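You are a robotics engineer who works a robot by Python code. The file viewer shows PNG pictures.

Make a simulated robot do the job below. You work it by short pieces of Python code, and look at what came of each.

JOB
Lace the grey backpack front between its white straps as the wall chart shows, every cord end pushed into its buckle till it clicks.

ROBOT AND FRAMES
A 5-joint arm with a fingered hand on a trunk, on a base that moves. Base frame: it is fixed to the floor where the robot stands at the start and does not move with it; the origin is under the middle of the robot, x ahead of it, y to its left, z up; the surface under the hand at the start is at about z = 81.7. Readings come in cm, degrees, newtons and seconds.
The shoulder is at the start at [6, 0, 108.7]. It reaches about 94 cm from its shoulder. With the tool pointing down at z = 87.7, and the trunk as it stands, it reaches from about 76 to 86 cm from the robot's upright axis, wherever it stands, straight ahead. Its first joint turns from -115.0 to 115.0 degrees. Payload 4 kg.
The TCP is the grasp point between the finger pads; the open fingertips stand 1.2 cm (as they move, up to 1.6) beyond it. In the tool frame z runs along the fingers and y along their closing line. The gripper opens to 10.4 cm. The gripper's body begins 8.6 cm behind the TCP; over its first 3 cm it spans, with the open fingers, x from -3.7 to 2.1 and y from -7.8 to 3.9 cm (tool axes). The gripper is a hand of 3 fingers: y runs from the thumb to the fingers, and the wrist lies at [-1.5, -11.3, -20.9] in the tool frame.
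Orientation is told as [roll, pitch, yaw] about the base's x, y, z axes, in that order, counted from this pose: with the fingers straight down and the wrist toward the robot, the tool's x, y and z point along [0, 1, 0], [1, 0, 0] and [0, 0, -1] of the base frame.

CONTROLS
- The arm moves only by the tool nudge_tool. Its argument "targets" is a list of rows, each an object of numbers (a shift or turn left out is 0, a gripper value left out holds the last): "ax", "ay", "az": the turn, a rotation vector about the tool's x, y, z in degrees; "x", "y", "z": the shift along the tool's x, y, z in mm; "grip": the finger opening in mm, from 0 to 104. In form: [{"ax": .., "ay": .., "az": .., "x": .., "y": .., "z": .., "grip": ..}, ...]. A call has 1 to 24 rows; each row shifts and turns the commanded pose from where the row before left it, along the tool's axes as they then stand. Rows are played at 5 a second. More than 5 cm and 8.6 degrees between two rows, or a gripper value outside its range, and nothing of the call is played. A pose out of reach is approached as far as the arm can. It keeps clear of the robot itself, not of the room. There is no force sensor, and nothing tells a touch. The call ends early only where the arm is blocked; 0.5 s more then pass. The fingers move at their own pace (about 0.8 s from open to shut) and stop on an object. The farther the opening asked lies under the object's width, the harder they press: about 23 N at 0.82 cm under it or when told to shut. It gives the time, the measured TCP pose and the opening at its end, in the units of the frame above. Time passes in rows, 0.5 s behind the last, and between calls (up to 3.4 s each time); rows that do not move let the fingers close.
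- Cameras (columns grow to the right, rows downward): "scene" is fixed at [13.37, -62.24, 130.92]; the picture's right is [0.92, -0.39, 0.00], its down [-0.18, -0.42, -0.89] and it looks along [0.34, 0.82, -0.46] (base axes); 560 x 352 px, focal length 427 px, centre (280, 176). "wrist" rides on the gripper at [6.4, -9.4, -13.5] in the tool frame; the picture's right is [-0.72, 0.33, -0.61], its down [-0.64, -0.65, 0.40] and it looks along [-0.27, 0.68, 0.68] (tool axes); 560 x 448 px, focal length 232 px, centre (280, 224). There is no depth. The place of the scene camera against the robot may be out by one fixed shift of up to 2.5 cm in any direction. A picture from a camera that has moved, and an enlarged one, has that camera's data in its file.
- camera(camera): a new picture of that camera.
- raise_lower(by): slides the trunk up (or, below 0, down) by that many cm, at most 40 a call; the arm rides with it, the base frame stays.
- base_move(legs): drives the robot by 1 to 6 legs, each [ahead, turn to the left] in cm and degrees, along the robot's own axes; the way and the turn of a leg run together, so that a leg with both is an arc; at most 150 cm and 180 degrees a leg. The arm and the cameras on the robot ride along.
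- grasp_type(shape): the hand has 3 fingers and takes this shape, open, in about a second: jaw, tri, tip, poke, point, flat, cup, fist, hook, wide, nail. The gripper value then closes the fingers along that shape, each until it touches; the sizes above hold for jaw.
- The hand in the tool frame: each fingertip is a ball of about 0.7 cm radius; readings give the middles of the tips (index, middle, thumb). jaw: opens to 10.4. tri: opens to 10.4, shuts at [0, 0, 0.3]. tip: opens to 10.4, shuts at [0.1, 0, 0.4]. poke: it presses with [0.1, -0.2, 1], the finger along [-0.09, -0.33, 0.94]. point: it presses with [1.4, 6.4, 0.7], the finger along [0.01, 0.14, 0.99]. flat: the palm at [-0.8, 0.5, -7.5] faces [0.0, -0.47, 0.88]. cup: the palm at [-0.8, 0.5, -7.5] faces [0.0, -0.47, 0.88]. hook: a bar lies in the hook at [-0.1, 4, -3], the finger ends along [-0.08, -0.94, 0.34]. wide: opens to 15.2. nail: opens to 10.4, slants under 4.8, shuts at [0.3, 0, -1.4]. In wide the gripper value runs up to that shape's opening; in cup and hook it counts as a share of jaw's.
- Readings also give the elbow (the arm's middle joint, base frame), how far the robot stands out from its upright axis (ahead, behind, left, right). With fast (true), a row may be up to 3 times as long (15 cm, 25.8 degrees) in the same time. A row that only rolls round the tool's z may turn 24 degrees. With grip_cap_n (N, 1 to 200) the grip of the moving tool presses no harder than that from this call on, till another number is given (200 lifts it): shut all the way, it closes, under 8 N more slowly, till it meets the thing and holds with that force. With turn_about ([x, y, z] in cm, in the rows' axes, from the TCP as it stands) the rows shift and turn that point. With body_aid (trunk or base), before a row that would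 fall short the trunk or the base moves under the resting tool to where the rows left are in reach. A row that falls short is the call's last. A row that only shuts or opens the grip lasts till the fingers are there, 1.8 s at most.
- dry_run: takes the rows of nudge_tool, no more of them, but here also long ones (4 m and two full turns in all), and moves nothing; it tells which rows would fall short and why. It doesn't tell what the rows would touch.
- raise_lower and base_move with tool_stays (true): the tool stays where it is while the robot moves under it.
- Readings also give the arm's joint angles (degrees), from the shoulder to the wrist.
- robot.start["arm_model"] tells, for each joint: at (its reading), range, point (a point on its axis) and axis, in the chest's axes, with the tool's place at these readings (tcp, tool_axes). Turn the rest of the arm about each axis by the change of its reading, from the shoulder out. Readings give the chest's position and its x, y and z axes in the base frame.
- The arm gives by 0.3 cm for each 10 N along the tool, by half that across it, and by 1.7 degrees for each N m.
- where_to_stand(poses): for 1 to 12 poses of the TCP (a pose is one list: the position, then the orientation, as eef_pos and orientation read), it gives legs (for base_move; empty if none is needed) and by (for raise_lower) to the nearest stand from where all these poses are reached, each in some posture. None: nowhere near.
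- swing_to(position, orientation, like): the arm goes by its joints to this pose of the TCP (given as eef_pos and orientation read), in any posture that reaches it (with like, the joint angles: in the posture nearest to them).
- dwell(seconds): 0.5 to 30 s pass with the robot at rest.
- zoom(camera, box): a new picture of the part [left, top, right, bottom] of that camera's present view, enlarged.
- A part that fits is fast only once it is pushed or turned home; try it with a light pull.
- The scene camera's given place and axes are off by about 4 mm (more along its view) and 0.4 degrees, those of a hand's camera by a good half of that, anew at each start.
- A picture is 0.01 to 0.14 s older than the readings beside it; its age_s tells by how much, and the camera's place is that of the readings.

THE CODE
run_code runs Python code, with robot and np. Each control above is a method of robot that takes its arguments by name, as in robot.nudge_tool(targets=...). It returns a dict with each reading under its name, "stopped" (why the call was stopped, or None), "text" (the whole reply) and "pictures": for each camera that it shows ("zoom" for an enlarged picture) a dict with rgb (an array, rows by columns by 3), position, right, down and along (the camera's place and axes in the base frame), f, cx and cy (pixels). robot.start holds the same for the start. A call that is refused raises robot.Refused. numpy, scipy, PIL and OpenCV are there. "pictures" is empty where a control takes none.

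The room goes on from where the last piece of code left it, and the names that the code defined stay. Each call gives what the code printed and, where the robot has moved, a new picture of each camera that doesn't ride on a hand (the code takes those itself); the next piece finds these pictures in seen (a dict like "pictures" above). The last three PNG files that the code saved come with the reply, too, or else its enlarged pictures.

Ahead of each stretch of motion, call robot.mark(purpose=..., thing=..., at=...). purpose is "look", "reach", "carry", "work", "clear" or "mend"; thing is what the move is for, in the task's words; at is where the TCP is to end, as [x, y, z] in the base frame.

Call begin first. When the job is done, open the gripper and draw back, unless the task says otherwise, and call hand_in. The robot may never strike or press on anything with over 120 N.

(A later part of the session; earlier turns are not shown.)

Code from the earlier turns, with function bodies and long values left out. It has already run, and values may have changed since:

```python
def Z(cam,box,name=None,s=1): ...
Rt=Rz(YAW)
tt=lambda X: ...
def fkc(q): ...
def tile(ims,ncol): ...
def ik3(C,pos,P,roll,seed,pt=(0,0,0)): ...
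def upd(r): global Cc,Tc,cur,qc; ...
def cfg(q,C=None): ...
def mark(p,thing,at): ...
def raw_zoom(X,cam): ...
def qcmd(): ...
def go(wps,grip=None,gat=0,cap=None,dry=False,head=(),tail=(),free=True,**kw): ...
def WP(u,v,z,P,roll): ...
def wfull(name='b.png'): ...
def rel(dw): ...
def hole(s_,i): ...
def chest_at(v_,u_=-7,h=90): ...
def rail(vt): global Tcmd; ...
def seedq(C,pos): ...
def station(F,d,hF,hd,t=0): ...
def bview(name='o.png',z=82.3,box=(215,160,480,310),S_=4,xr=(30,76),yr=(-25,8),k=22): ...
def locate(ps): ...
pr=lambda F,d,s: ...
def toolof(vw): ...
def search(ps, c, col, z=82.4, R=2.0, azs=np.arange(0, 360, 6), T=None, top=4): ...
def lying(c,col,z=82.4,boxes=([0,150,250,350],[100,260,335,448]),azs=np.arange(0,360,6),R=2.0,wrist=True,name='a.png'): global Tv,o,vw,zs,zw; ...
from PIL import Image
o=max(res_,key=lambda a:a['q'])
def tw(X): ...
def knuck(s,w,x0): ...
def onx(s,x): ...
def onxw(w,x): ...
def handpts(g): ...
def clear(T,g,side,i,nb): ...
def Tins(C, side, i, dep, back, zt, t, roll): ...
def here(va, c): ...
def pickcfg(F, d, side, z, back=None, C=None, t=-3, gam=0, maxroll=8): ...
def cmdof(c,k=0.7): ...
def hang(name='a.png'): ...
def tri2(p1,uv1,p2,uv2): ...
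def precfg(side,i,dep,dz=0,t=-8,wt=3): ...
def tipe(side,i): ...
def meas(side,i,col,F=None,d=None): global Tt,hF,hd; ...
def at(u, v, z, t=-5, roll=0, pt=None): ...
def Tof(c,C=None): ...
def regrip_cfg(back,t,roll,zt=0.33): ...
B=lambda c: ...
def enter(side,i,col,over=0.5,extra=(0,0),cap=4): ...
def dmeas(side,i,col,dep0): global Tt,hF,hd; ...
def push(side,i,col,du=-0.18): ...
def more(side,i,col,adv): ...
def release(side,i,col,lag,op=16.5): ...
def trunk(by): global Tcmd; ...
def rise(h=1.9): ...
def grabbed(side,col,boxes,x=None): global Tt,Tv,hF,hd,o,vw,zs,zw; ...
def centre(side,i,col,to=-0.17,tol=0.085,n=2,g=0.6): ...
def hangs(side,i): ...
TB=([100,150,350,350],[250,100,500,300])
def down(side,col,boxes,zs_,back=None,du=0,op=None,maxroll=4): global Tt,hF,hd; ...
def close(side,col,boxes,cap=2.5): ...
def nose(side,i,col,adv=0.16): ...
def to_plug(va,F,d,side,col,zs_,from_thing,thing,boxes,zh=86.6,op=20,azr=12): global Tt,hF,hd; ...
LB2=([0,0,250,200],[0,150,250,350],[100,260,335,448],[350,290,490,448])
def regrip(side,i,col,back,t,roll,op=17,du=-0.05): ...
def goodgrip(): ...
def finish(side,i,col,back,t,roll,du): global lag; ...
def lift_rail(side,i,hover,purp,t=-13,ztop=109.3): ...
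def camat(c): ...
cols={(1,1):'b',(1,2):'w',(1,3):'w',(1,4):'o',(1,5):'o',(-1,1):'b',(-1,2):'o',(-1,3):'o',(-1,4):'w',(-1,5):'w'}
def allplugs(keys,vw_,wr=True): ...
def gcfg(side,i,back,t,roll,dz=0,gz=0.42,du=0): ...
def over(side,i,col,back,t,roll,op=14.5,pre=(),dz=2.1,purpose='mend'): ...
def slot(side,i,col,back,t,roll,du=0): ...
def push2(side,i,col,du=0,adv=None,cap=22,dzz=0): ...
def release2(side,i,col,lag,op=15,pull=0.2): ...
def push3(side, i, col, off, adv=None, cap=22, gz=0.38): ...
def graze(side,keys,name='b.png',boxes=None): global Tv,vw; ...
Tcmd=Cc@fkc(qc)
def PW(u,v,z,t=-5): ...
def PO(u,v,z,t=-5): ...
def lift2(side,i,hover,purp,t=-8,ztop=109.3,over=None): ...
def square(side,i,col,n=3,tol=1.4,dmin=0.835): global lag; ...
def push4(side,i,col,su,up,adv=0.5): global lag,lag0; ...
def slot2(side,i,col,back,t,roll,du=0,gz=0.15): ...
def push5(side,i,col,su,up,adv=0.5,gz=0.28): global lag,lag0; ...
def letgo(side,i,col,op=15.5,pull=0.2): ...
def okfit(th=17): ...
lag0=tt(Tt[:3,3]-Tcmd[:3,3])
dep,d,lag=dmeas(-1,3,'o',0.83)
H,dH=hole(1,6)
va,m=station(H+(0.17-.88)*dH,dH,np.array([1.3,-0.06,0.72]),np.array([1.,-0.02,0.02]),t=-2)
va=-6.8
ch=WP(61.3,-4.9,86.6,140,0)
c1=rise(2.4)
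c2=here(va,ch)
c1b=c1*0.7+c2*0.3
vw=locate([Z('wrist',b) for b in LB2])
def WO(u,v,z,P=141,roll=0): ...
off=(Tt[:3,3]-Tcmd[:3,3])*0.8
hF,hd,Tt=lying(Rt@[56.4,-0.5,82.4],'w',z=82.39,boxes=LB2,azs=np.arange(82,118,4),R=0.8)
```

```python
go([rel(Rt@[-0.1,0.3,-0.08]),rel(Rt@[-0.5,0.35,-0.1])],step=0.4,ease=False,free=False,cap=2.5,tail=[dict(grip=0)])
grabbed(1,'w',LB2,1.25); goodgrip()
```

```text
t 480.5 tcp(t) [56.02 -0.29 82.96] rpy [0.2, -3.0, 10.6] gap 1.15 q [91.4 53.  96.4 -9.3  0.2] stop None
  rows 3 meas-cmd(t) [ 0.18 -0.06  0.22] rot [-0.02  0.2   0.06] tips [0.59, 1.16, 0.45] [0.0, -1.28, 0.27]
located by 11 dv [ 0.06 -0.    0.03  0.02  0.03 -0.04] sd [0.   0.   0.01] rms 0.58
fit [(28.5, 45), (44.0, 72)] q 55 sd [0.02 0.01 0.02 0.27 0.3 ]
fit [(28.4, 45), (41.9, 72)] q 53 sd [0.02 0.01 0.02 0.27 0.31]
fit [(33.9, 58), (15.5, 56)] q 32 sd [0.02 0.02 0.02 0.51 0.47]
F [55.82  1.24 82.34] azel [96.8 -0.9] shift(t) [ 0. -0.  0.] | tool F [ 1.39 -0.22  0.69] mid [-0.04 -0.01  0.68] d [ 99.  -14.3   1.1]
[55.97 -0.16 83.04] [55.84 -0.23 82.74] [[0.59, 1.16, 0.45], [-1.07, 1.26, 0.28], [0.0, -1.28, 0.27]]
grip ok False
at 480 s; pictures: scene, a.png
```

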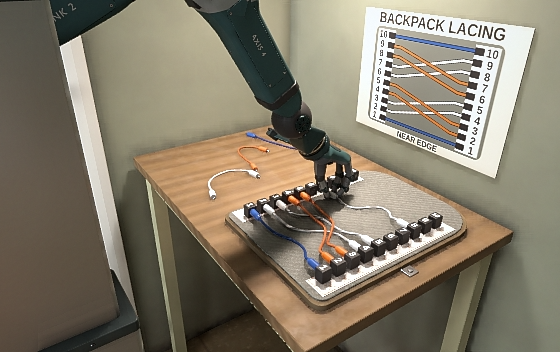

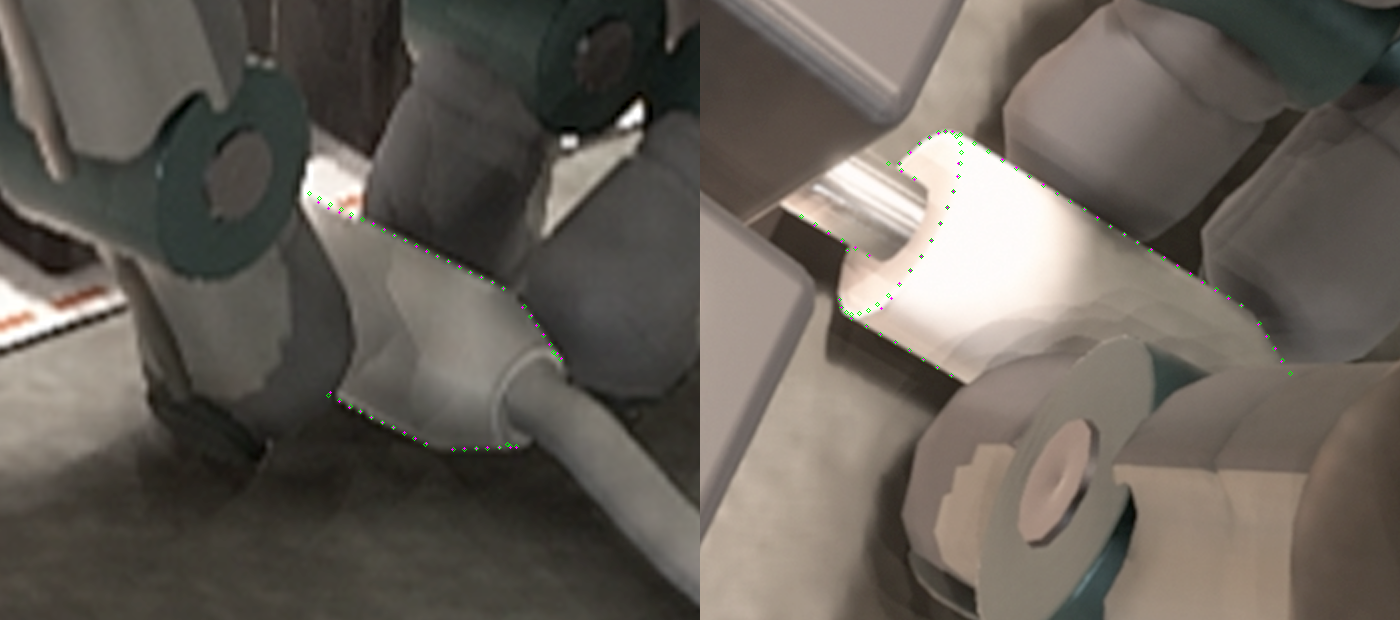

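```python
hd0=hd.copy(); hd=np.array([0.995,-0.10,0.012]); hF=np.array([1.38,-0.16,0.71])
c6=precfg(1,6,-0.55,0.0,t=-2); print(tt(c6[:3]),c6[3:],precfg.m); c6[:3]-=Rt@[0.13,0.05,0.12]
mark('carry','white cord end to buckle L6',c6)
c0=cfg(qcmd()); c1=c0*0.8+c6*0.2; c1[2]=c6[2]; c1[:3]+=Rt@[0,-0.35,0]
go([c1,c6],step=0.9,astep=4,free=False); meas(1,6,'w')
```

```text
[52.78 -0.65 83.96] [140.92   4.02] 1.8941342770913792
t 481.9 tcp(t) [52.79 -0.77 84.08] rpy [2.5, -1.6, 6.8] gap 1.16 q [ 92.1  48.7 103.5 -11.    4. ] stop None
  rows 6 meas-cmd(t) [ 0.15 -0.07  0.24] rot [ 0.41 -0.03 -0.07] tips [0.59, 1.16, 0.45] [0.0, -1.28, 0.27]
located by 17 dv [ 0.   -0.08  0.12  0.08  0.07  0.05] sd [0.   0.   0.01] rms 0.58
fit [(27.2, 49), (59.7, 92)] q 66 sd [0.01 0.01 0.01 0.23 0.28]
F [52.71  0.84 83.34] azel [95.   1.2] shift(t) [ 0.01 -0.    0.  ] | tool F [ 1.38 -0.26  0.71] mid [-0.05 -0.01  0.69] d [ 98.5 -17.3   1.7]
pin tip: du -0.12 dz 0.03 depth -0.48  angle 5.1
  true-cmd [0.18 0.11 0.16] [[0.59, 1.16, 0.45], [-1.07, 1.26, 0.28], [0.0, -1.28, 0.27]]
at 482 s; pictures: scene, a.png
```

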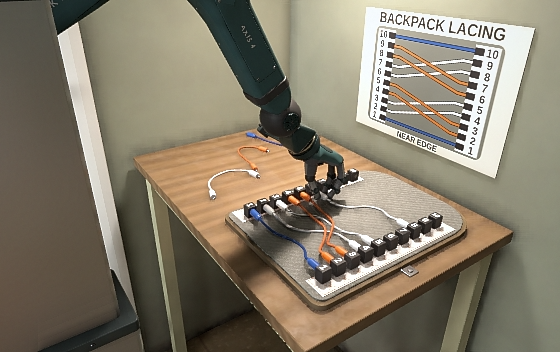

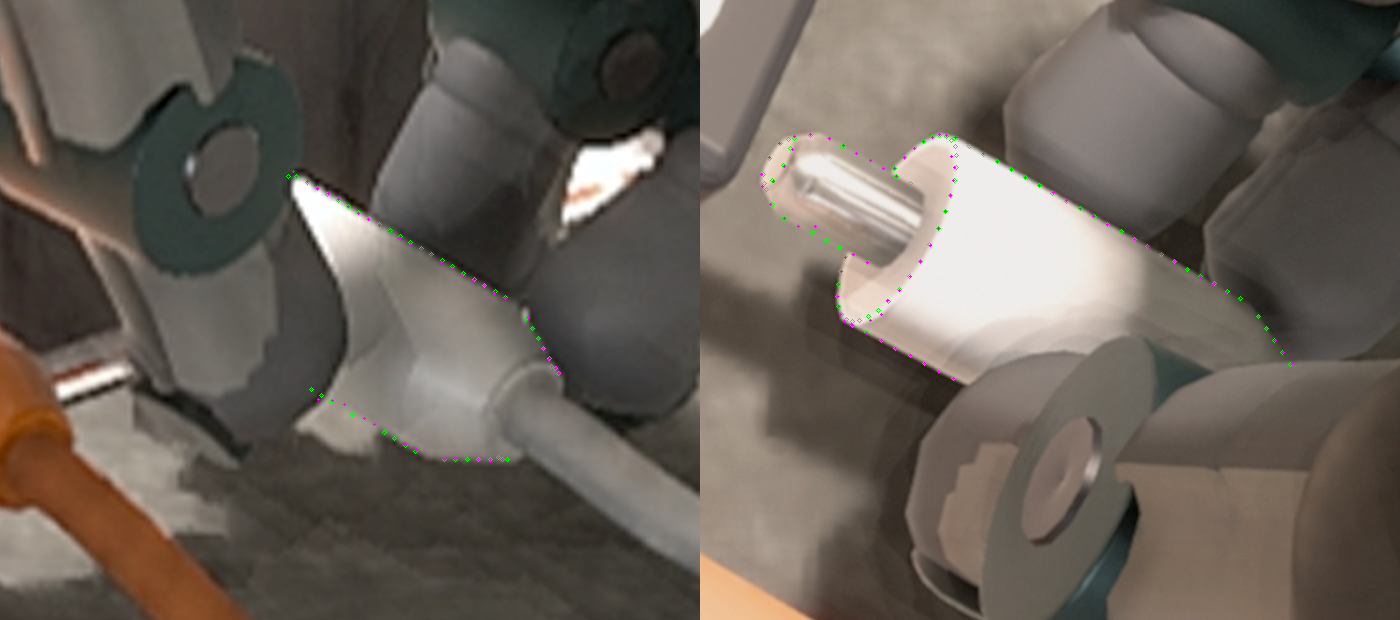

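```python
H,dH=hole(1,6); mark('work','white cord end into buckle L6',H-1.5*dH+[0,0,0.6])
if centre(1,6,'w',tol=0.09,g=0.8): enter(1,6,'w',over=0.42,cap=3.5)
```

```text
t 482.7 tcp(t) [52.7  -0.36 84.01] rpy [2.6, -1.6, 7.0] gap 1.16 q [ 91.8  48.7 103.4 -10.9   4.2] stop None
  rows 2 meas-cmd(t) [-0.05  0.02  0.22] rot [0.4  0.07 0.03] tips [0.59, 1.16, 0.45] [0.0, -1.28, 0.27]
located by 17 dv [-0.06  0.1  -0.12  0.01  0.04  0.04] sd [0.   0.   0.01] rms 0.56
fit [(29.9, 49), (51.0, 78)] q 62 sd [0.01 0.01 0.01 0.25 0.28]
F [52.75  1.2  83.3 ] azel [95.2  1.3] shift(t) [ 0. -0.  0.] | tool F [ 1.38 -0.25  0.72] mid [-0.05 -0.    0.69] d [ 98.5 -17.4   1.7]
pin tip: du -0.08 dz -0.00 depth -0.12  angle 5.4
  true-cmd [0.11 0.16 0.17] [[0.59, 1.16, 0.45], [-1.07, 1.26, 0.28], [0.0, -1.28, 0.27]]
t 483.2 tcp(t) [52.87 -0.19 83.88] rpy [2.6, -1.6, 7.0] gap 1.16 q [ 91.7  48.9 103.1 -10.7   4.2] stop None
  rows 1 meas-cmd(t) [0.03 0.24 0.1 ] rot [ 0.41  0.07 -0.01] tips [0.59, 1.16, 0.45] [0.0, -1.28, 0.27]
located by 17 dv [-0.05  0.01 -0.03  0.08  0.02 -0.04] sd [0.   0.   0.01] rms 0.49
fit [(29.1, 49), (50.5, 77)] q 61 sd [0.01 0.01 0.02 0.24 0.28]
F [52.93  1.21 83.28] azel [95.   1.1] shift(t) [ 0.01 -0.    0.  ] | tool F [ 1.37 -0.25  0.75] mid [-0.06  0.    0.71] d [ 98.5 -17.1   2.2]
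pin tip: du 0.09 dz -0.03 depth -0.11  angle 5.1
  true-cmd [0.19 0.23 0.18] [[0.59, 1.16, 0.45], [-1.07, 1.26, 0.28], [0.0, -1.28, 0.27]]
t 484.0 tcp(t) [52.86  0.08 83.91] rpy [2.7, -1.7, 7.3] gap 1.09 q [ 91.4  48.8 103.4 -11.    4.1] stop None
  rows 3 meas-cmd(t) [ 0.09 -0.02  0.12] rot [0.3  0.16 0.19] tips [0.59, 1.16, 0.45] [-0.02, -1.29, 0.19]
located by 17 dv [ 0.04 -0.03 -0.07  0.1   0.05 -0.04] sd [0.   0.01 0.01] rms 0.53
fit [(29.4, 53), (43.4, 71)] q 54 sd [0.01 0.01 0.02 0.28 0.31]
F [52.83  1.44 83.26] azel [93.6  2.4] shift(t) [ 0.01 -0.    0.01] | tool F [ 1.26 -0.16  0.73] mid [-0.18  0.04  0.73] d [ 99.1 -13.7  -0.2]
pin tip: du 0.02 dz -0.03 depth 0.12  angle 4.3
  true-cmd [0.11 0.05 0.15] [[0.59, 1.16, 0.45], [-1.15, 1.36, 0.43], [-0.02, -1.29, 0.19]]
at 484 s; pictures: scene, a.png
```

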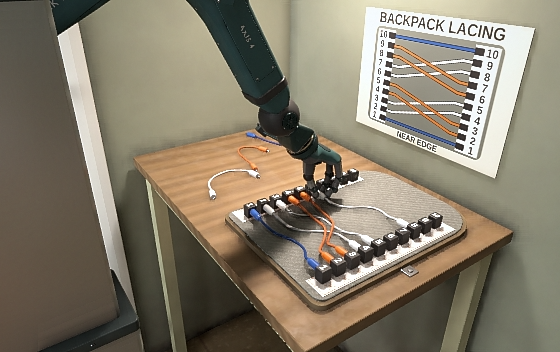

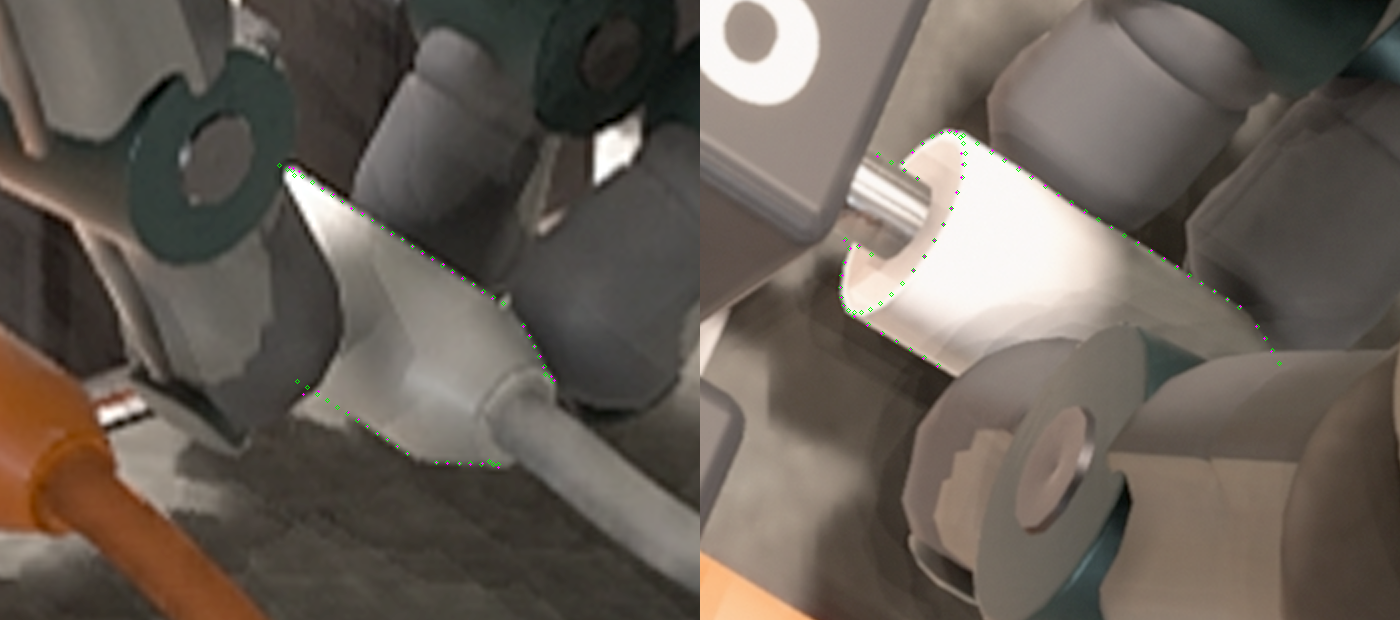

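```python
def finish2(side,i,col,back,t,roll,du,op=17):
    global lag,lag0
    for k in range(2):
        if okfit() and tipe(side,i)[1]<0.16: nose(side,i,col,0.12+max(0,0.16-tipe(side,i)[1])*1.3)
    if not(okfit() and tipe(side,i)[1]>0.14): return False
    regrip(side,i,col,back,t,roll,op=op)
    if not hangs(side,i): return False
    lag0=tt(Tt[:3,3]-Tcmd[:3,3])
    dep,d,lag=push(side,i,col,du=du)
    if side>0 and cur['fingertips'][0][0]>1.0: print('index splayed'); return False
    return square(side,i,col,dmin=0.825)
print(finish2(1,6,'w',1.85,-1,1,-0.08))
```

```text
t 484.5 tcp(t) [52.78  0.18 83.84] rpy [2.6, -1.7, 7.5] gap 1.08 q [ 91.2  48.6 103.5 -11.    4.2] stop None
  rows 1 meas-cmd(t) [ 0.07 -0.08  0.01] rot [0.3  0.05 0.16] tips [0.59, 1.16, 0.45] [-0.02, -1.29, 0.19]
located by 17 dv [0.04 0.06 0.05 0.02 0.04 0.05] sd [0.   0.   0.01] rms 0.49
fit [(32.0, 57), (37.5, 64)] q 51 sd [0.01 0.01 0.02 0.28 0.32]
F [52.81  1.48 83.24] azel [92.3  3.1] shift(t) [ 0.01 -0.    0.  ] | tool F [ 1.06 -0.12  0.82] mid [-0.38  0.05  0.84] d [ 99.4 -11.2  -1.1]
pin tip: du 0.03 dz -0.04 depth 0.16  angle 3.8
  true-cmd [0.12 0.11 0.19] [[0.59, 1.16, 0.45], [-1.15, 1.36, 0.43], [-0.02, -1.29, 0.19]]
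t 485.1 tcp(t) [52.77  0.5  84.01] rpy [2.6, -1.7, 7.5] gap 1.13 q [ 91.   48.5 103.6 -10.9   4.3] stop None
  rows 1 meas-cmd(t) [0.11 0.11 0.13] rot [0.29 0.05 0.28] tips [0.68, 1.04, 0.38] [0.02, -1.19, 0.27]
located by 17 dv [-0.02  0.03  0.    0.05  0.05 -0.07] sd [0.   0.01 0.01] rms 0.51
fit [(32.1, 59), (32.3, 55)] q 47 sd [0.02 0.01 0.02 0.34 0.35]
F [52.78  1.49 83.23] azel [91.1  4.2] shift(t) [ 0. -0.  0.] | tool F [ 0.91 -0.1   0.9 ] mid [-0.53  0.03  0.94] d [99.5 -9.1 -2.9]
pin tip: du 0.01 dz -0.03 depth 0.17  angle 4.4
  true-cmd [0.12 0.15 0.21] [[0.68, 1.04, 0.38], [-1.06, 1.22, 0.28], [0.02, -1.19, 0.27]]
clear {'buckle': 1.33, -1: 0.03, 1: -0.19}
t 486.7 tcp(t) [52.66 -0.18 83.63] rpy [0.9, -1.0, 9.5] gap 1.62 q [ 91.5  49.1 102.7  -9.8   1.3] stop None
  rows 4 meas-cmd(t) [-0.01  0.18  0.26] rot [-0.02  0.28  0.13] tips [0.62, 1.52, 0.37] [-0.04, -1.68, 0.26]
located by 19 dv [-0.03  0.01 -0.04  0.12  0.   -0.03] sd [0.   0.   0.01] rms 0.59
fit [(29.5, 53), (50.3, 82)] q 60 sd [0.02 0.01 0.02 0.27 0.26]
F [52.81  1.49 83.17] azel [91.9  7.3] shift(t) [ 0.01 -0.01 -0.  ] | tool F [ 1.63 -0.05  0.52] mid [0.19 0.05 0.69] d [ 99.1  -7.  -11.5]
pin tip: du 0.02 dz -0.05 depth 0.16  angle 7.6
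  true-cmd [0.11 0.21 0.3 ] [[0.62, 1.52, 0.37], [-1.14, 1.64, 0.43], [-0.04, -1.68, 0.26]]
False
at 487 s; pictures: scene, a.png
```

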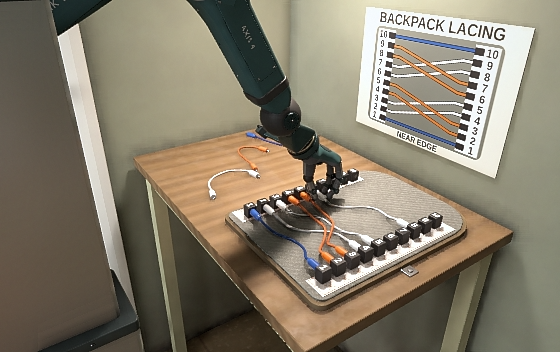

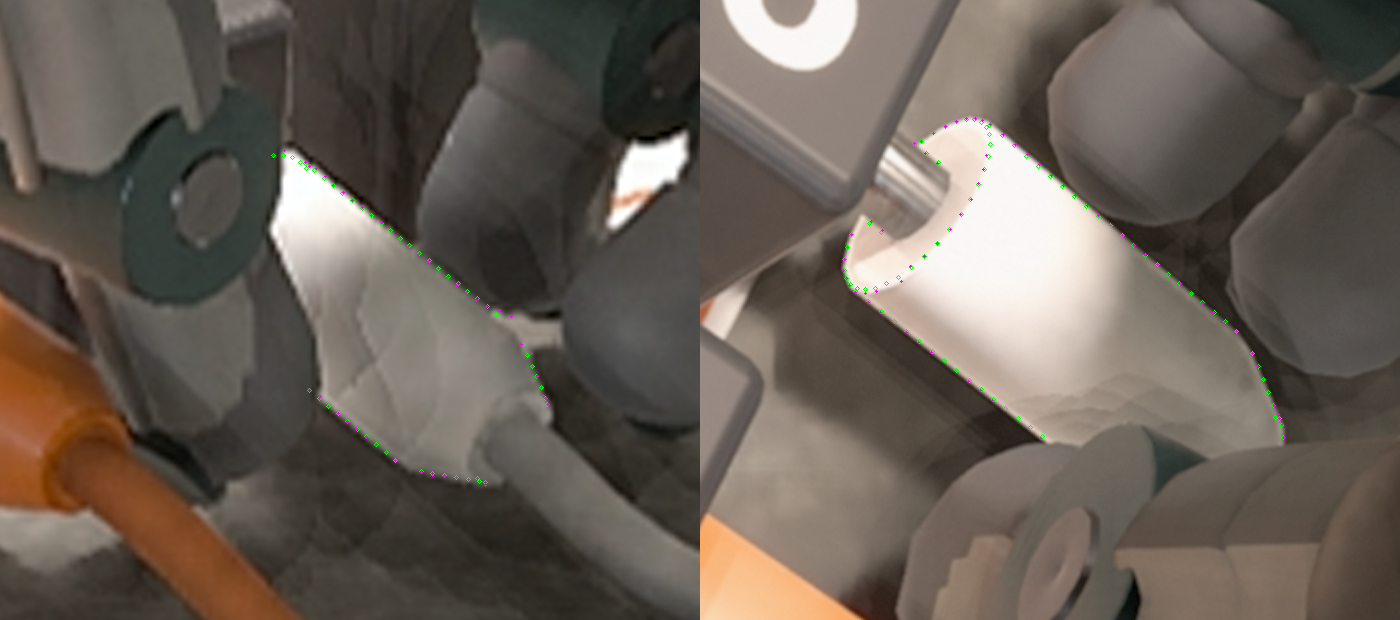

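```python
lag0=tt(Tt[:3,3]-Tcmd[:3,3])
go([rel(Rt@[0.04,-0.1,-0.42])],step=0.3,ease=False,free=False,cap=22,tail=[dict(grip=0)])
go([rel(Rt@[-0.06,0.15,0.26]),rel(Rt@[-0.12,0.5,0.33]),rel(Rt@[-0.12,1.25,0.33])],step=0.25,ease=False,free=False)
dep,d,lag=dmeas(1,6,'w',0.75); print(dep,d,lag-lag0)
if cur['fingertips'][0][0]<1.0 and dep>0.7: print(square(1,6,'w',dmin=0.825))
```

```text
t 488.4 tcp(t) [52.84 -0.24 83.13] rpy [0.7, -1.0, 9.6] gap 0.66 q [ 91.5  49.8 102.3 -10.1   1.2] stop None
  rows 3 meas-cmd(t) [0.13 0.22 0.18] rot [-0.02  0.08 -0.07] tips [0.45, 1.17, 0.24] [-0.08, -1.07, 0.33]
t 489.9 tcp(t) [52.81  0.44 83.43] rpy [0.7, -1.0, 10.4] gap 0.63 q [ 90.8  49.5 102.5 -10.    1. ] stop None
  rows 6 meas-cmd(t) [ 0.22 -0.35  0.15] rot [-0.02  0.09  0.32] tips [0.33, 1.13, 0.26] [-0.31, -1.02, 0.31]
located by 17 dv [-0.02  0.03 -0.15  0.1  -0.06  0.05] sd [0.   0.01 0.01] rms 0.58
fit [(24.5, 38), (31.8, 58)] q 42 sd [0.01 0.02 0.02 0.44 0.49]
F [52.83  1.74 83.25] azel [95.   4.2] shift(t) [ 0.01 -0.    0.  ] | tool F [ 1.36 -0.08  0.19] mid [-0.08  0.08  0.28] d [ 99.2 -11.   -6.2]
pin tip: du -0.00 dz -0.01 depth 0.41  angle 6.5
  true-cmd [ 0.28 -0.43  0.14] [[0.33, 1.13, 0.26], [-1.09, 1.08, 0.39], [-0.31, -1.02, 0.31]]
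0.41028037197867584 [-0.09  0.99  0.07] [ 0.17 -0.64 -0.16]
at 490 s; pictures: scene, a.png
```

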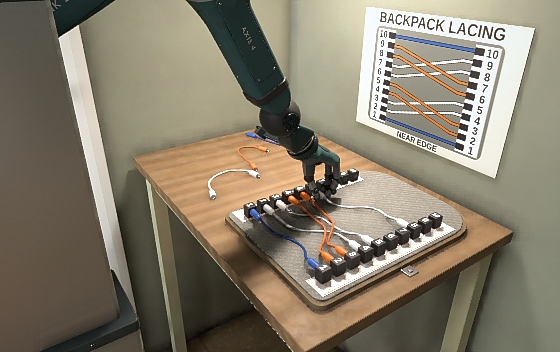

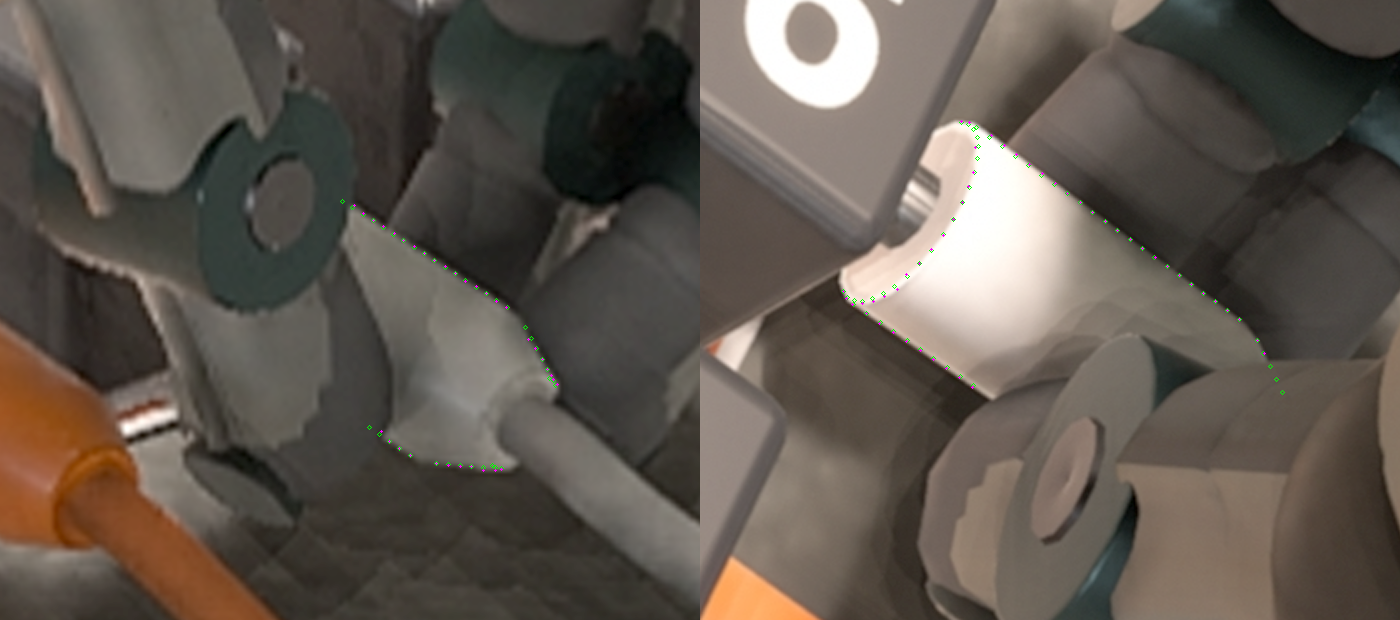

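```python
go([rel(Rt@[-0.28,0.0,0.22])],step=0.2,ease=False,free=False); dep,d,lag=dmeas(1,6,'w',0.7); print(dep,d,lag-lag0)
if cur['fingertips'][0][0]<1.0 and dep>0.6: print(square(1,6,'w',dmin=0.825))
```

```text
t 490.8 tcp(t) [52.55  0.65 83.57] rpy [0.7, -1.0, 10.7] gap 0.63 q [ 90.7  48.9 103.3 -10.3   1. ] stop None
  rows 2 meas-cmd(t) [ 0.24 -0.11  0.07] rot [-0.02 -0.05  0.12] tips [0.26, 1.17, 0.44] [-0.11, -1.03, 0.34]
located by 19 dv [-0.04  0.08 -0.13  0.05 -0.04 -0.01] sd [0.   0.   0.01] rms 0.66
fit [(21.9, 40), (16.7, 30)] q 28 sd [0.02 0.02 0.02 0.57 0.64]
F [52.75  2.18 83.32] azel [89.3  0.3] shift(t) [ 0. -0. -0.] | tool F [1.51 0.13 0.31] mid [0.06 0.14 0.3 ] d [100.   -0.9   0.7]
pin tip: du 0.01 dz -0.00 depth 0.86  angle 0.8
  true-cmd [ 0.27 -0.09  0.11] [[0.26, 1.17, 0.44], [-1.09, 1.08, 0.39], [-0.11, -1.03, 0.34]]
0.8625949374862831 [0.01 1.   0.  ] [ 0.16 -0.3  -0.19]
True
at 491 s; pictures: scene, a.png
```

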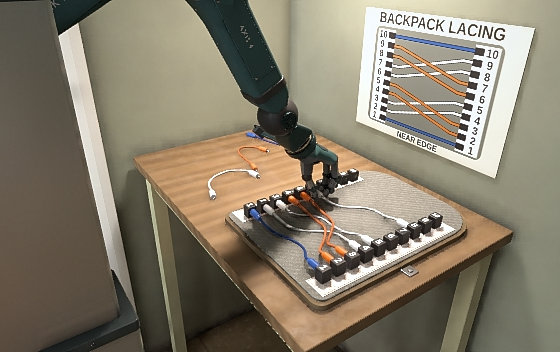

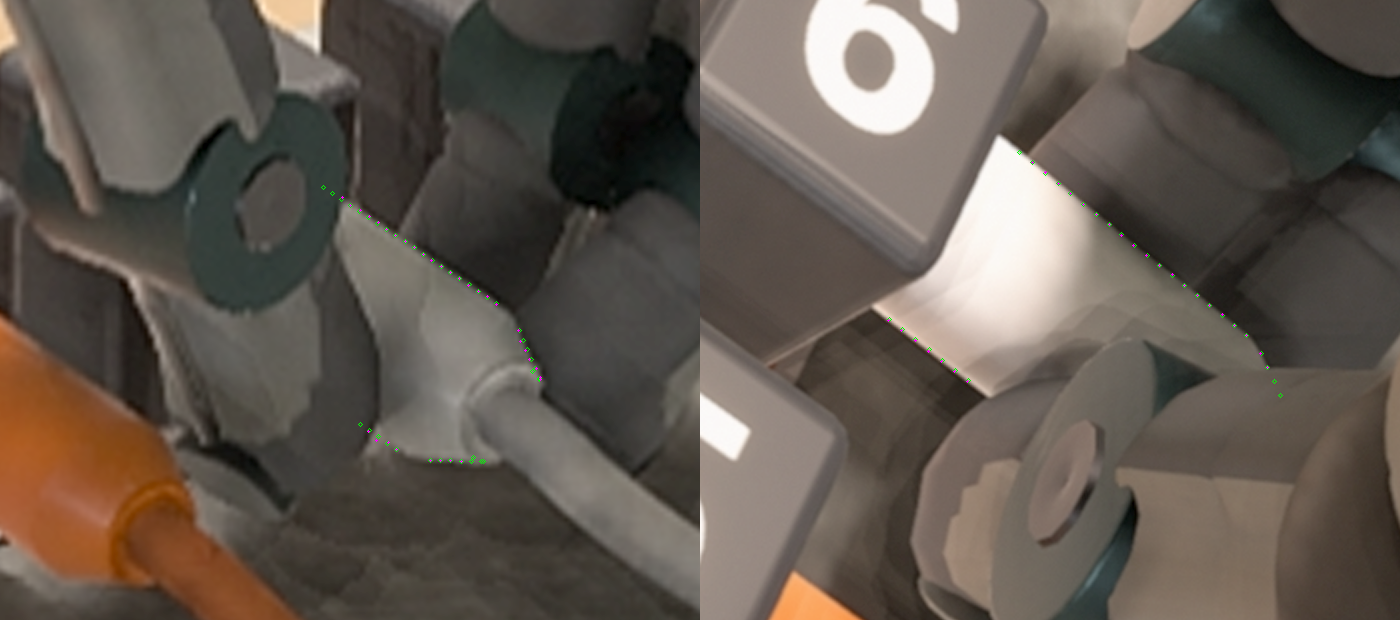

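```python
def letgo(side,i,col,op=16,pull=0.12):
    H,dH=hole(side,i); L=lag-lag0; e=tt(Tt[:3,3]+0.35*Tt[:3,2]-H)[0]-L[0]
    go([rel(Rt@[0,L[1]-side*pull,0])],step=0.5,ease=False,free=False,tail=[dict(grip=op),dict(y=float(np.clip(-e*10*0.7,-3,3)))])
    return dmeas(side,i,col,0.85)
print(letgo(1,6,'w')); Image.open('a.png').save('b.png')
z=raw_zoom(Rt@[48.7,21.5,80.6],'wrist'); z2=raw_zoom(Rt@[48.7,21.5,80.6],'scene'); Image.fromarray(tile([z2['rgb'],z['rgb']],2)).save('c.png')
```

```text
t 492.5 tcp(t) [52.67  0.65 83.56] rpy [0.6, -1.0, 10.7] gap 1.58 q [ 90.8  49.1 102.8  -9.8   1. ] stop None
  rows 3 meas-cmd(t) [0.13 0.3  0.06] rot [-0.01 -0.08 -0.33] tips [0.54, 1.47, 0.46] [0.06, -1.59, 0.3]
located by 17 dv [ 0.08 -0.04 -0.07  0.01 -0.04  0.03] sd [0.   0.01 0.01] rms 0.51
fit [(30.2, 54), (23.5, 38)] q 40 sd [0.02 0.02 0.02 0.5  0.5 ]
F [52.74  2.17 83.34] azel [89.3 -0.2] shift(t) [ 0.01 -0.   -0.  ] | tool F [ 1.56 -0.03  0.35] mid [ 0.11 -0.01  0.33] d [100.   -1.1   1.4]
pin tip: du -0.00 dz 0.01 depth 0.85  angle 0.7
  true-cmd [0.19 0.25 0.17] [[0.54, 1.47, 0.46], [-1.1, 1.45, 0.39], [0.06, -1.59, 0.3]]
(np.float64(0.8516876263467608), array([ 0.01,  1.  , -0.  ]), array([0.19, 0.25, 0.17]))
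at 492 s; pictures: scene, a.png, b.png, c.png
```

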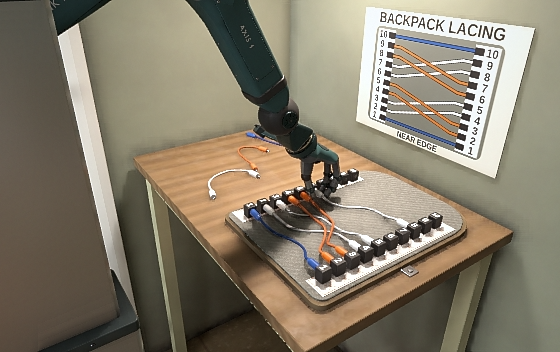

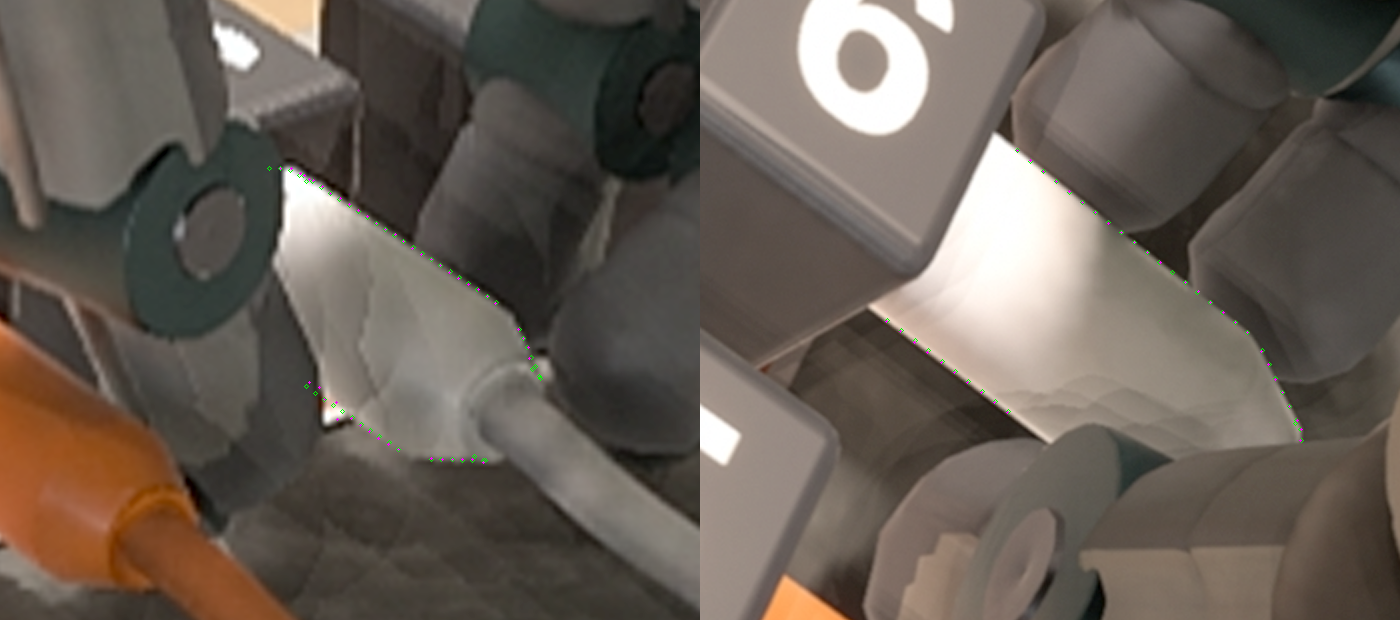

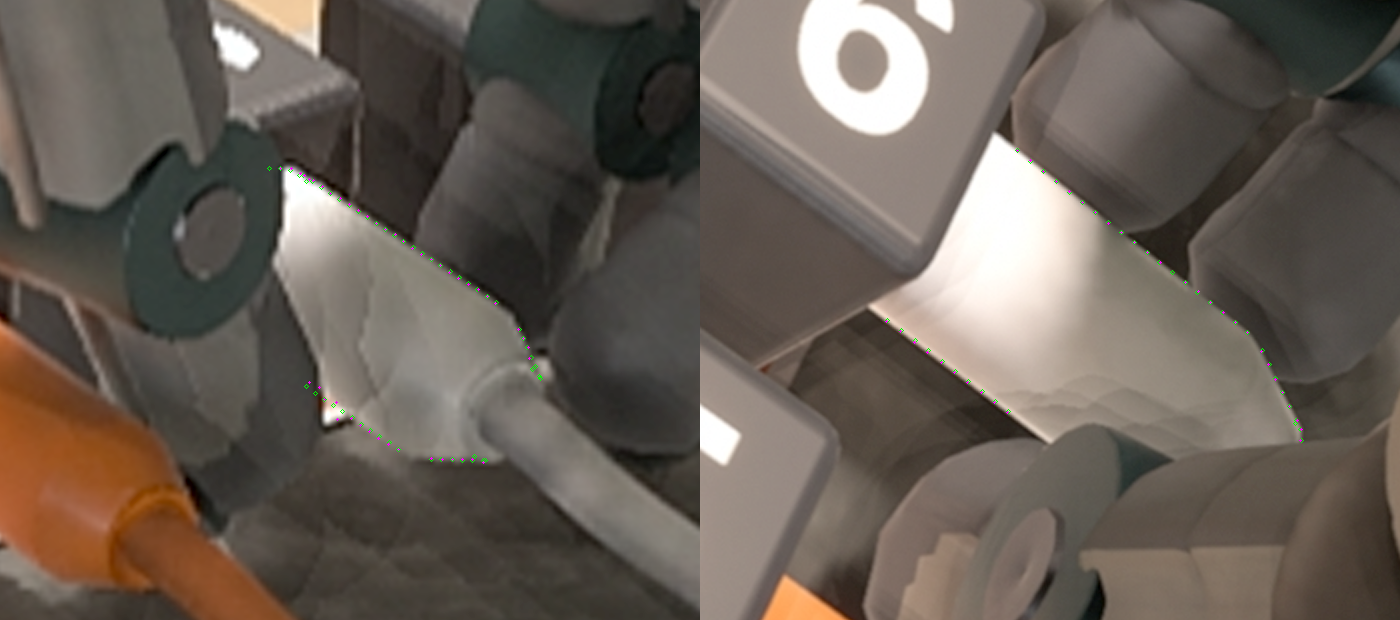

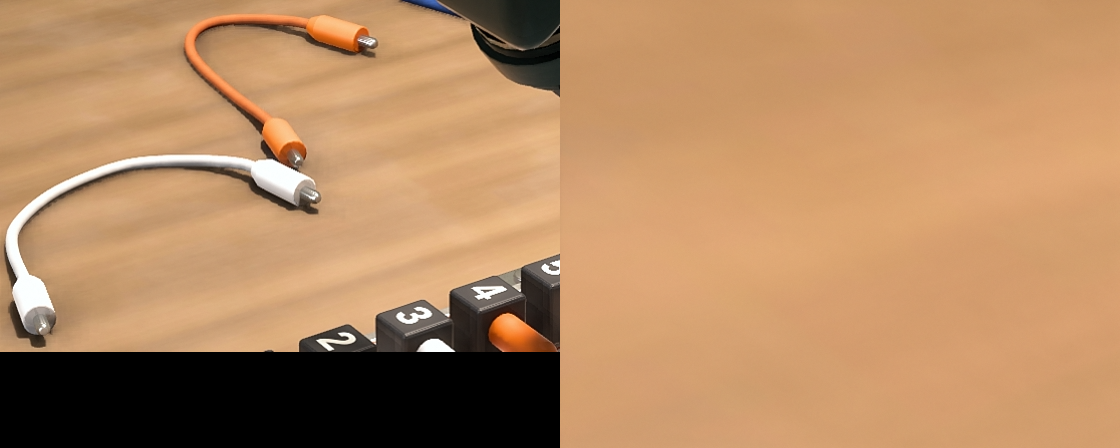

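```python
lying(Rt@[50.7,24.5,80.62],'o',z=80.62,wrist=False,azs=np.arange(-120,-90,4),R=1.0,name='b.png'); Fo,do=o['F'],o['d']
lying(Rt@[48.6,21.3,80.62],'w',z=80.62,wrist=False,azs=np.arange(-96,-70,4),R=1.0); F,d=o['F'],o['d']
print(tt(Fo),tt(Fo+0.88*do),tt(F))
for v_ in (0,4,8,12):
    print(v_,end=' '); cp=pickcfg(F,d,-1,81.19,back=1.7,C=chest_at(v_),maxroll=4); C_=chest_at(v_); q,e=ik3(C_,cp[:3],cp[3],cp[4],seedq(C_,cp[:3]),pt=(0,0,0)); T=C_@fkc(q)
    print('   index',tt(T[:3,:3]@[.6,1.7,.4]+T[:3,3]),'middle',tt(T[:3,:3]@[-1.1,1.7,.4]+T[:3,3]))
```

```text
fit [(75.4, 115)]
F [50.2  23.27 80.62] azel [-103.1   -1.6] shift(t) [0. 0. 0.] | tool F [22.53 -2.98  3.12] mid [23.95 -2.68  3.1 ] d [-97.8 -20.8   1.5]
fit [(70.0, 115)]
F [48.75 19.89 80.63] azel [-78.4  -1.1] shift(t) [0. 0. 0.] | tool F [19.13 -4.36  3.06] mid [20.54 -4.68  3.04] d [-97.5  22.1   1.3]
[50.2  23.27 80.62] [50.   22.41 80.6 ] [48.75 19.89 80.63]
0 pick roll 0 in-hand yaw -2.6 err 0.00
   index [49.89 22.55 80.88] middle [50.31 20.9  80.88]
4 pick roll 0 in-hand yaw 1.3 err 0.00
   index [49.95 22.45 80.88] middle [50.26 20.77 80.88]
8 pick roll 0 in-hand yaw 5.3 err 0.00
   index [50.01 22.33 80.88] middle [50.2  20.64 80.88]
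12 pick roll -4 in-hand yaw 6.0 err 0.00
   index [50.02 22.33 80.85] middle [50.18 20.64 80.93]
at 492 s; pictures: b.png, a.png
```

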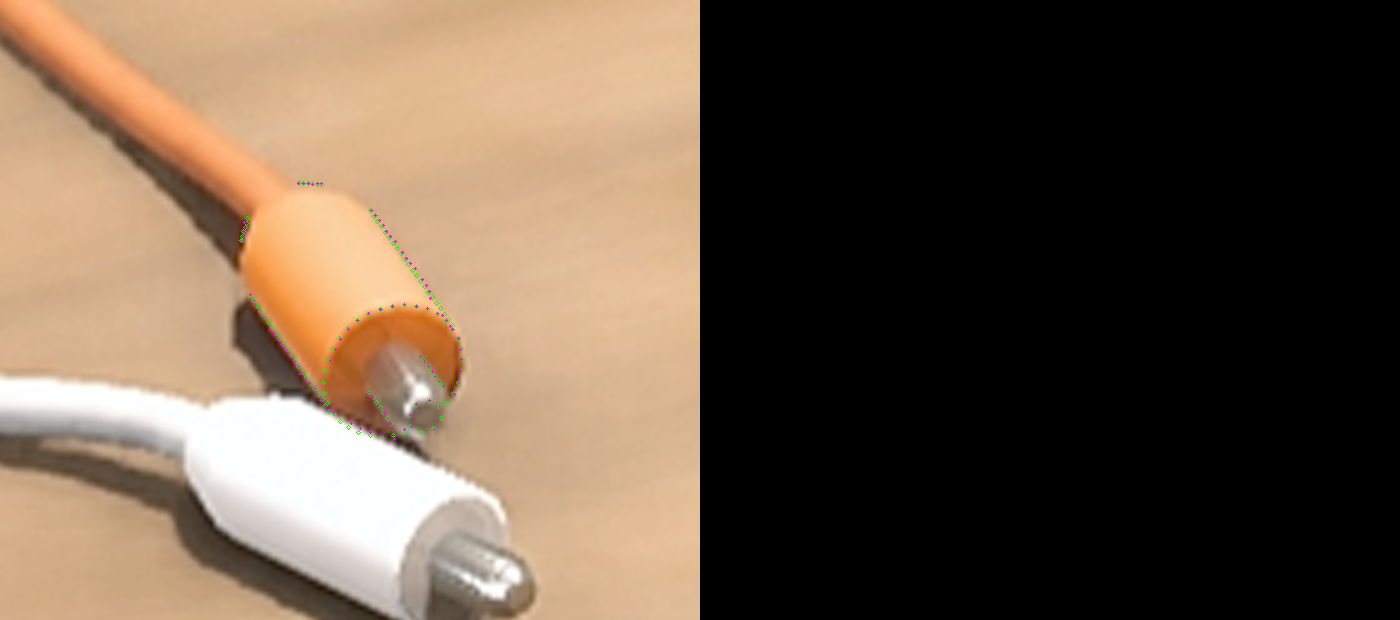

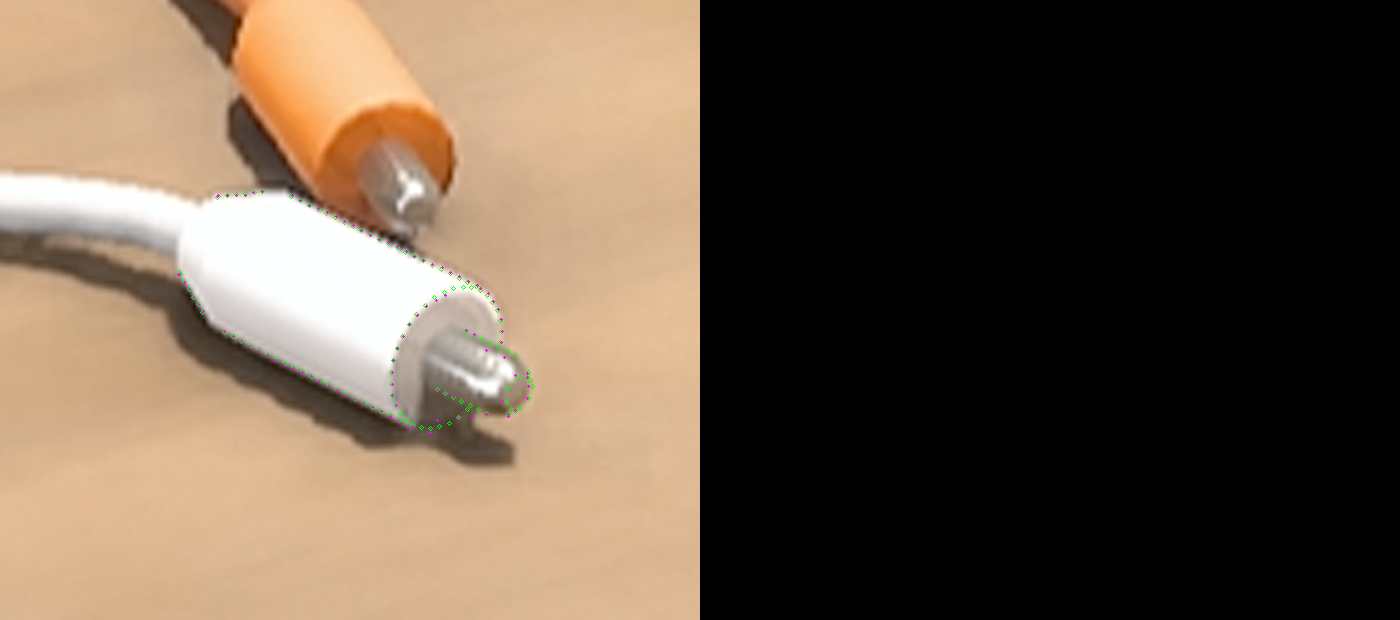

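```python
cols[(1,7)]='w'; cols[(-1,9)]='w'
Tcmd[:3,3]+=0.7*(Tc[:3,3]-Tcmd[:3,3])
va=2.5
cp=pickcfg(F,d,-1,81.19,back=0.1,C=chest_at(va),maxroll=0); ch=cp.copy(); ch[2]=85.0
mark('clear','white cord end in buckle L6',rise())
c1=rise(2.4); c2=here(va,ch); c2[2]=86.6; c1b=c1*0.6+c2*0.4; c1b[2]=87.3
go([c1,c1b,c2],grip=20,gat=2)
mark('reach','white cord for L7-R9',cp); rail(va)
hF,hd,Tt=lying(F-1.3*d,'w',z=80.62,boxes=TB,azs=np.arange(-86,-70,4),R=0.6)
```

```text
pick roll 0 in-hand yaw 1.4 err 0.00
t 494.1 tcp(t) [48.58 11.07 86.54] rpy [0.0, -2.8, 22.2] gap 1.79 q [ 80.   42.1 111.7 -13.7   0. ] stop None
  rows 6 meas-cmd(t) [-0.02 -0.12 -0.06] rot [ 0.18 -0.    0.03] tips [0.6, 1.72, 0.38] [-0.01, -1.85, 0.38]
base [-7.16  2.51 90.17] asked 2.5 -0.2 meas-cmd [ 0.02  0.04 -0.11]
t 495.5 tcp(t) [48.58 19.98 86.52] rpy [0.0, -2.8, 21.9] gap 1.79 q [ 80.   42.1 111.6 -13.6   0.1] stop None
located by 12 dv [ 0.07 -0.08 -0.   -0.06  0.06  0.03] sd [0.05 0.05 0.05] rms 0.53
fit [(64.7, 115), (70.0, 104)]
F [48.69 19.83 80.67] azel [-79.8  -0.2] shift(t) [ 0.02 -0.02 -0.05] | tool F [-0.22 -0.3   5.82] mid [ 1.23 -0.3   5.81] d [-100.     0.3    0.4]
at 495 s; pictures: scene, a.png
```

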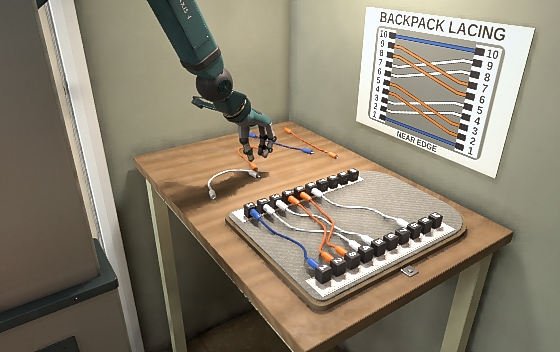

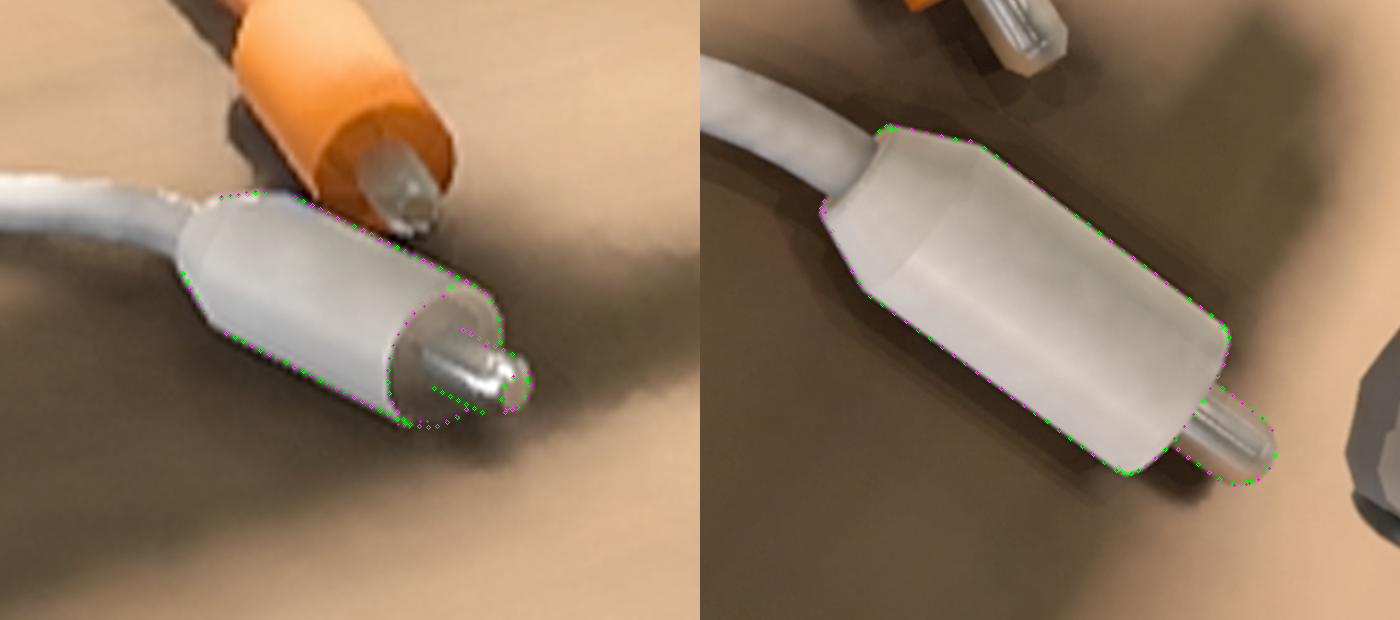

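```python
F,d=o['F'],o['d']
def pk(back,du,z):
    c=pickcfg(F,d,-1,81.15,back=back,maxroll=0); c[:3]+=Rt@[du,0,0]; c=cmdof(c,0.6); c[2]=z; return c
go([pk(0.2,-0.15,82.6),pk(0.25,-0.22,81.22),pk(1.0,-0.45,81.16),pk(1.7,-0.5,81.16)],step=1.3,free=False)
hF,hd,Tt=lying(F-1.3*d,'w',z=80.62,boxes=TB,azs=np.arange(-92,-66,4),R=0.6); print(tt(Tt[:3,3]),tt(Tcmd[:3,3]),cur['fingertips'])
```

```text
pick roll 0 in-hand yaw 0.0 err 0.00
pick roll 0 in-hand yaw -0.0 err 0.00
pick roll 0 in-hand yaw -0.8 err 0.00
pick roll 0 in-hand yaw -1.5 err 0.00
t 497.3 tcp(t) [47.8  21.55 81.42] rpy [0.2, -2.7, 23.4] gap 1.88 q [ 78.3  49.6 109.8 -19.2   0.4] stop None
  rows 7 meas-cmd(t) [-0.    0.1   0.26] rot [0.28 0.22 0.22] tips [0.6, 1.72, 0.38] [-0.16, -1.79, 0.28]
located by 8 dv [-0.   -0.1  -0.01 -0.07 -0.03  0.07] sd [0.05 0.06 0.05] rms 0.61
fit [(59.1, 108), (39.6, 69)]
F [48.64 19.84 80.64] azel [-78.3  -0.6] shift(t) [ 0.01 -0.03 -0.04] | tool F [-1.8   0.33  0.64] mid [-0.35  0.32  0.63] d [-100.     0.4    0.7]
[47.94 21.53 81.27] [47.8  21.45 81.16] [[0.6, 1.72, 0.38], [-1.07, 1.71, 0.39], [-0.16, -1.79, 0.28]]
at 497 s; pictures: scene, a.png
```

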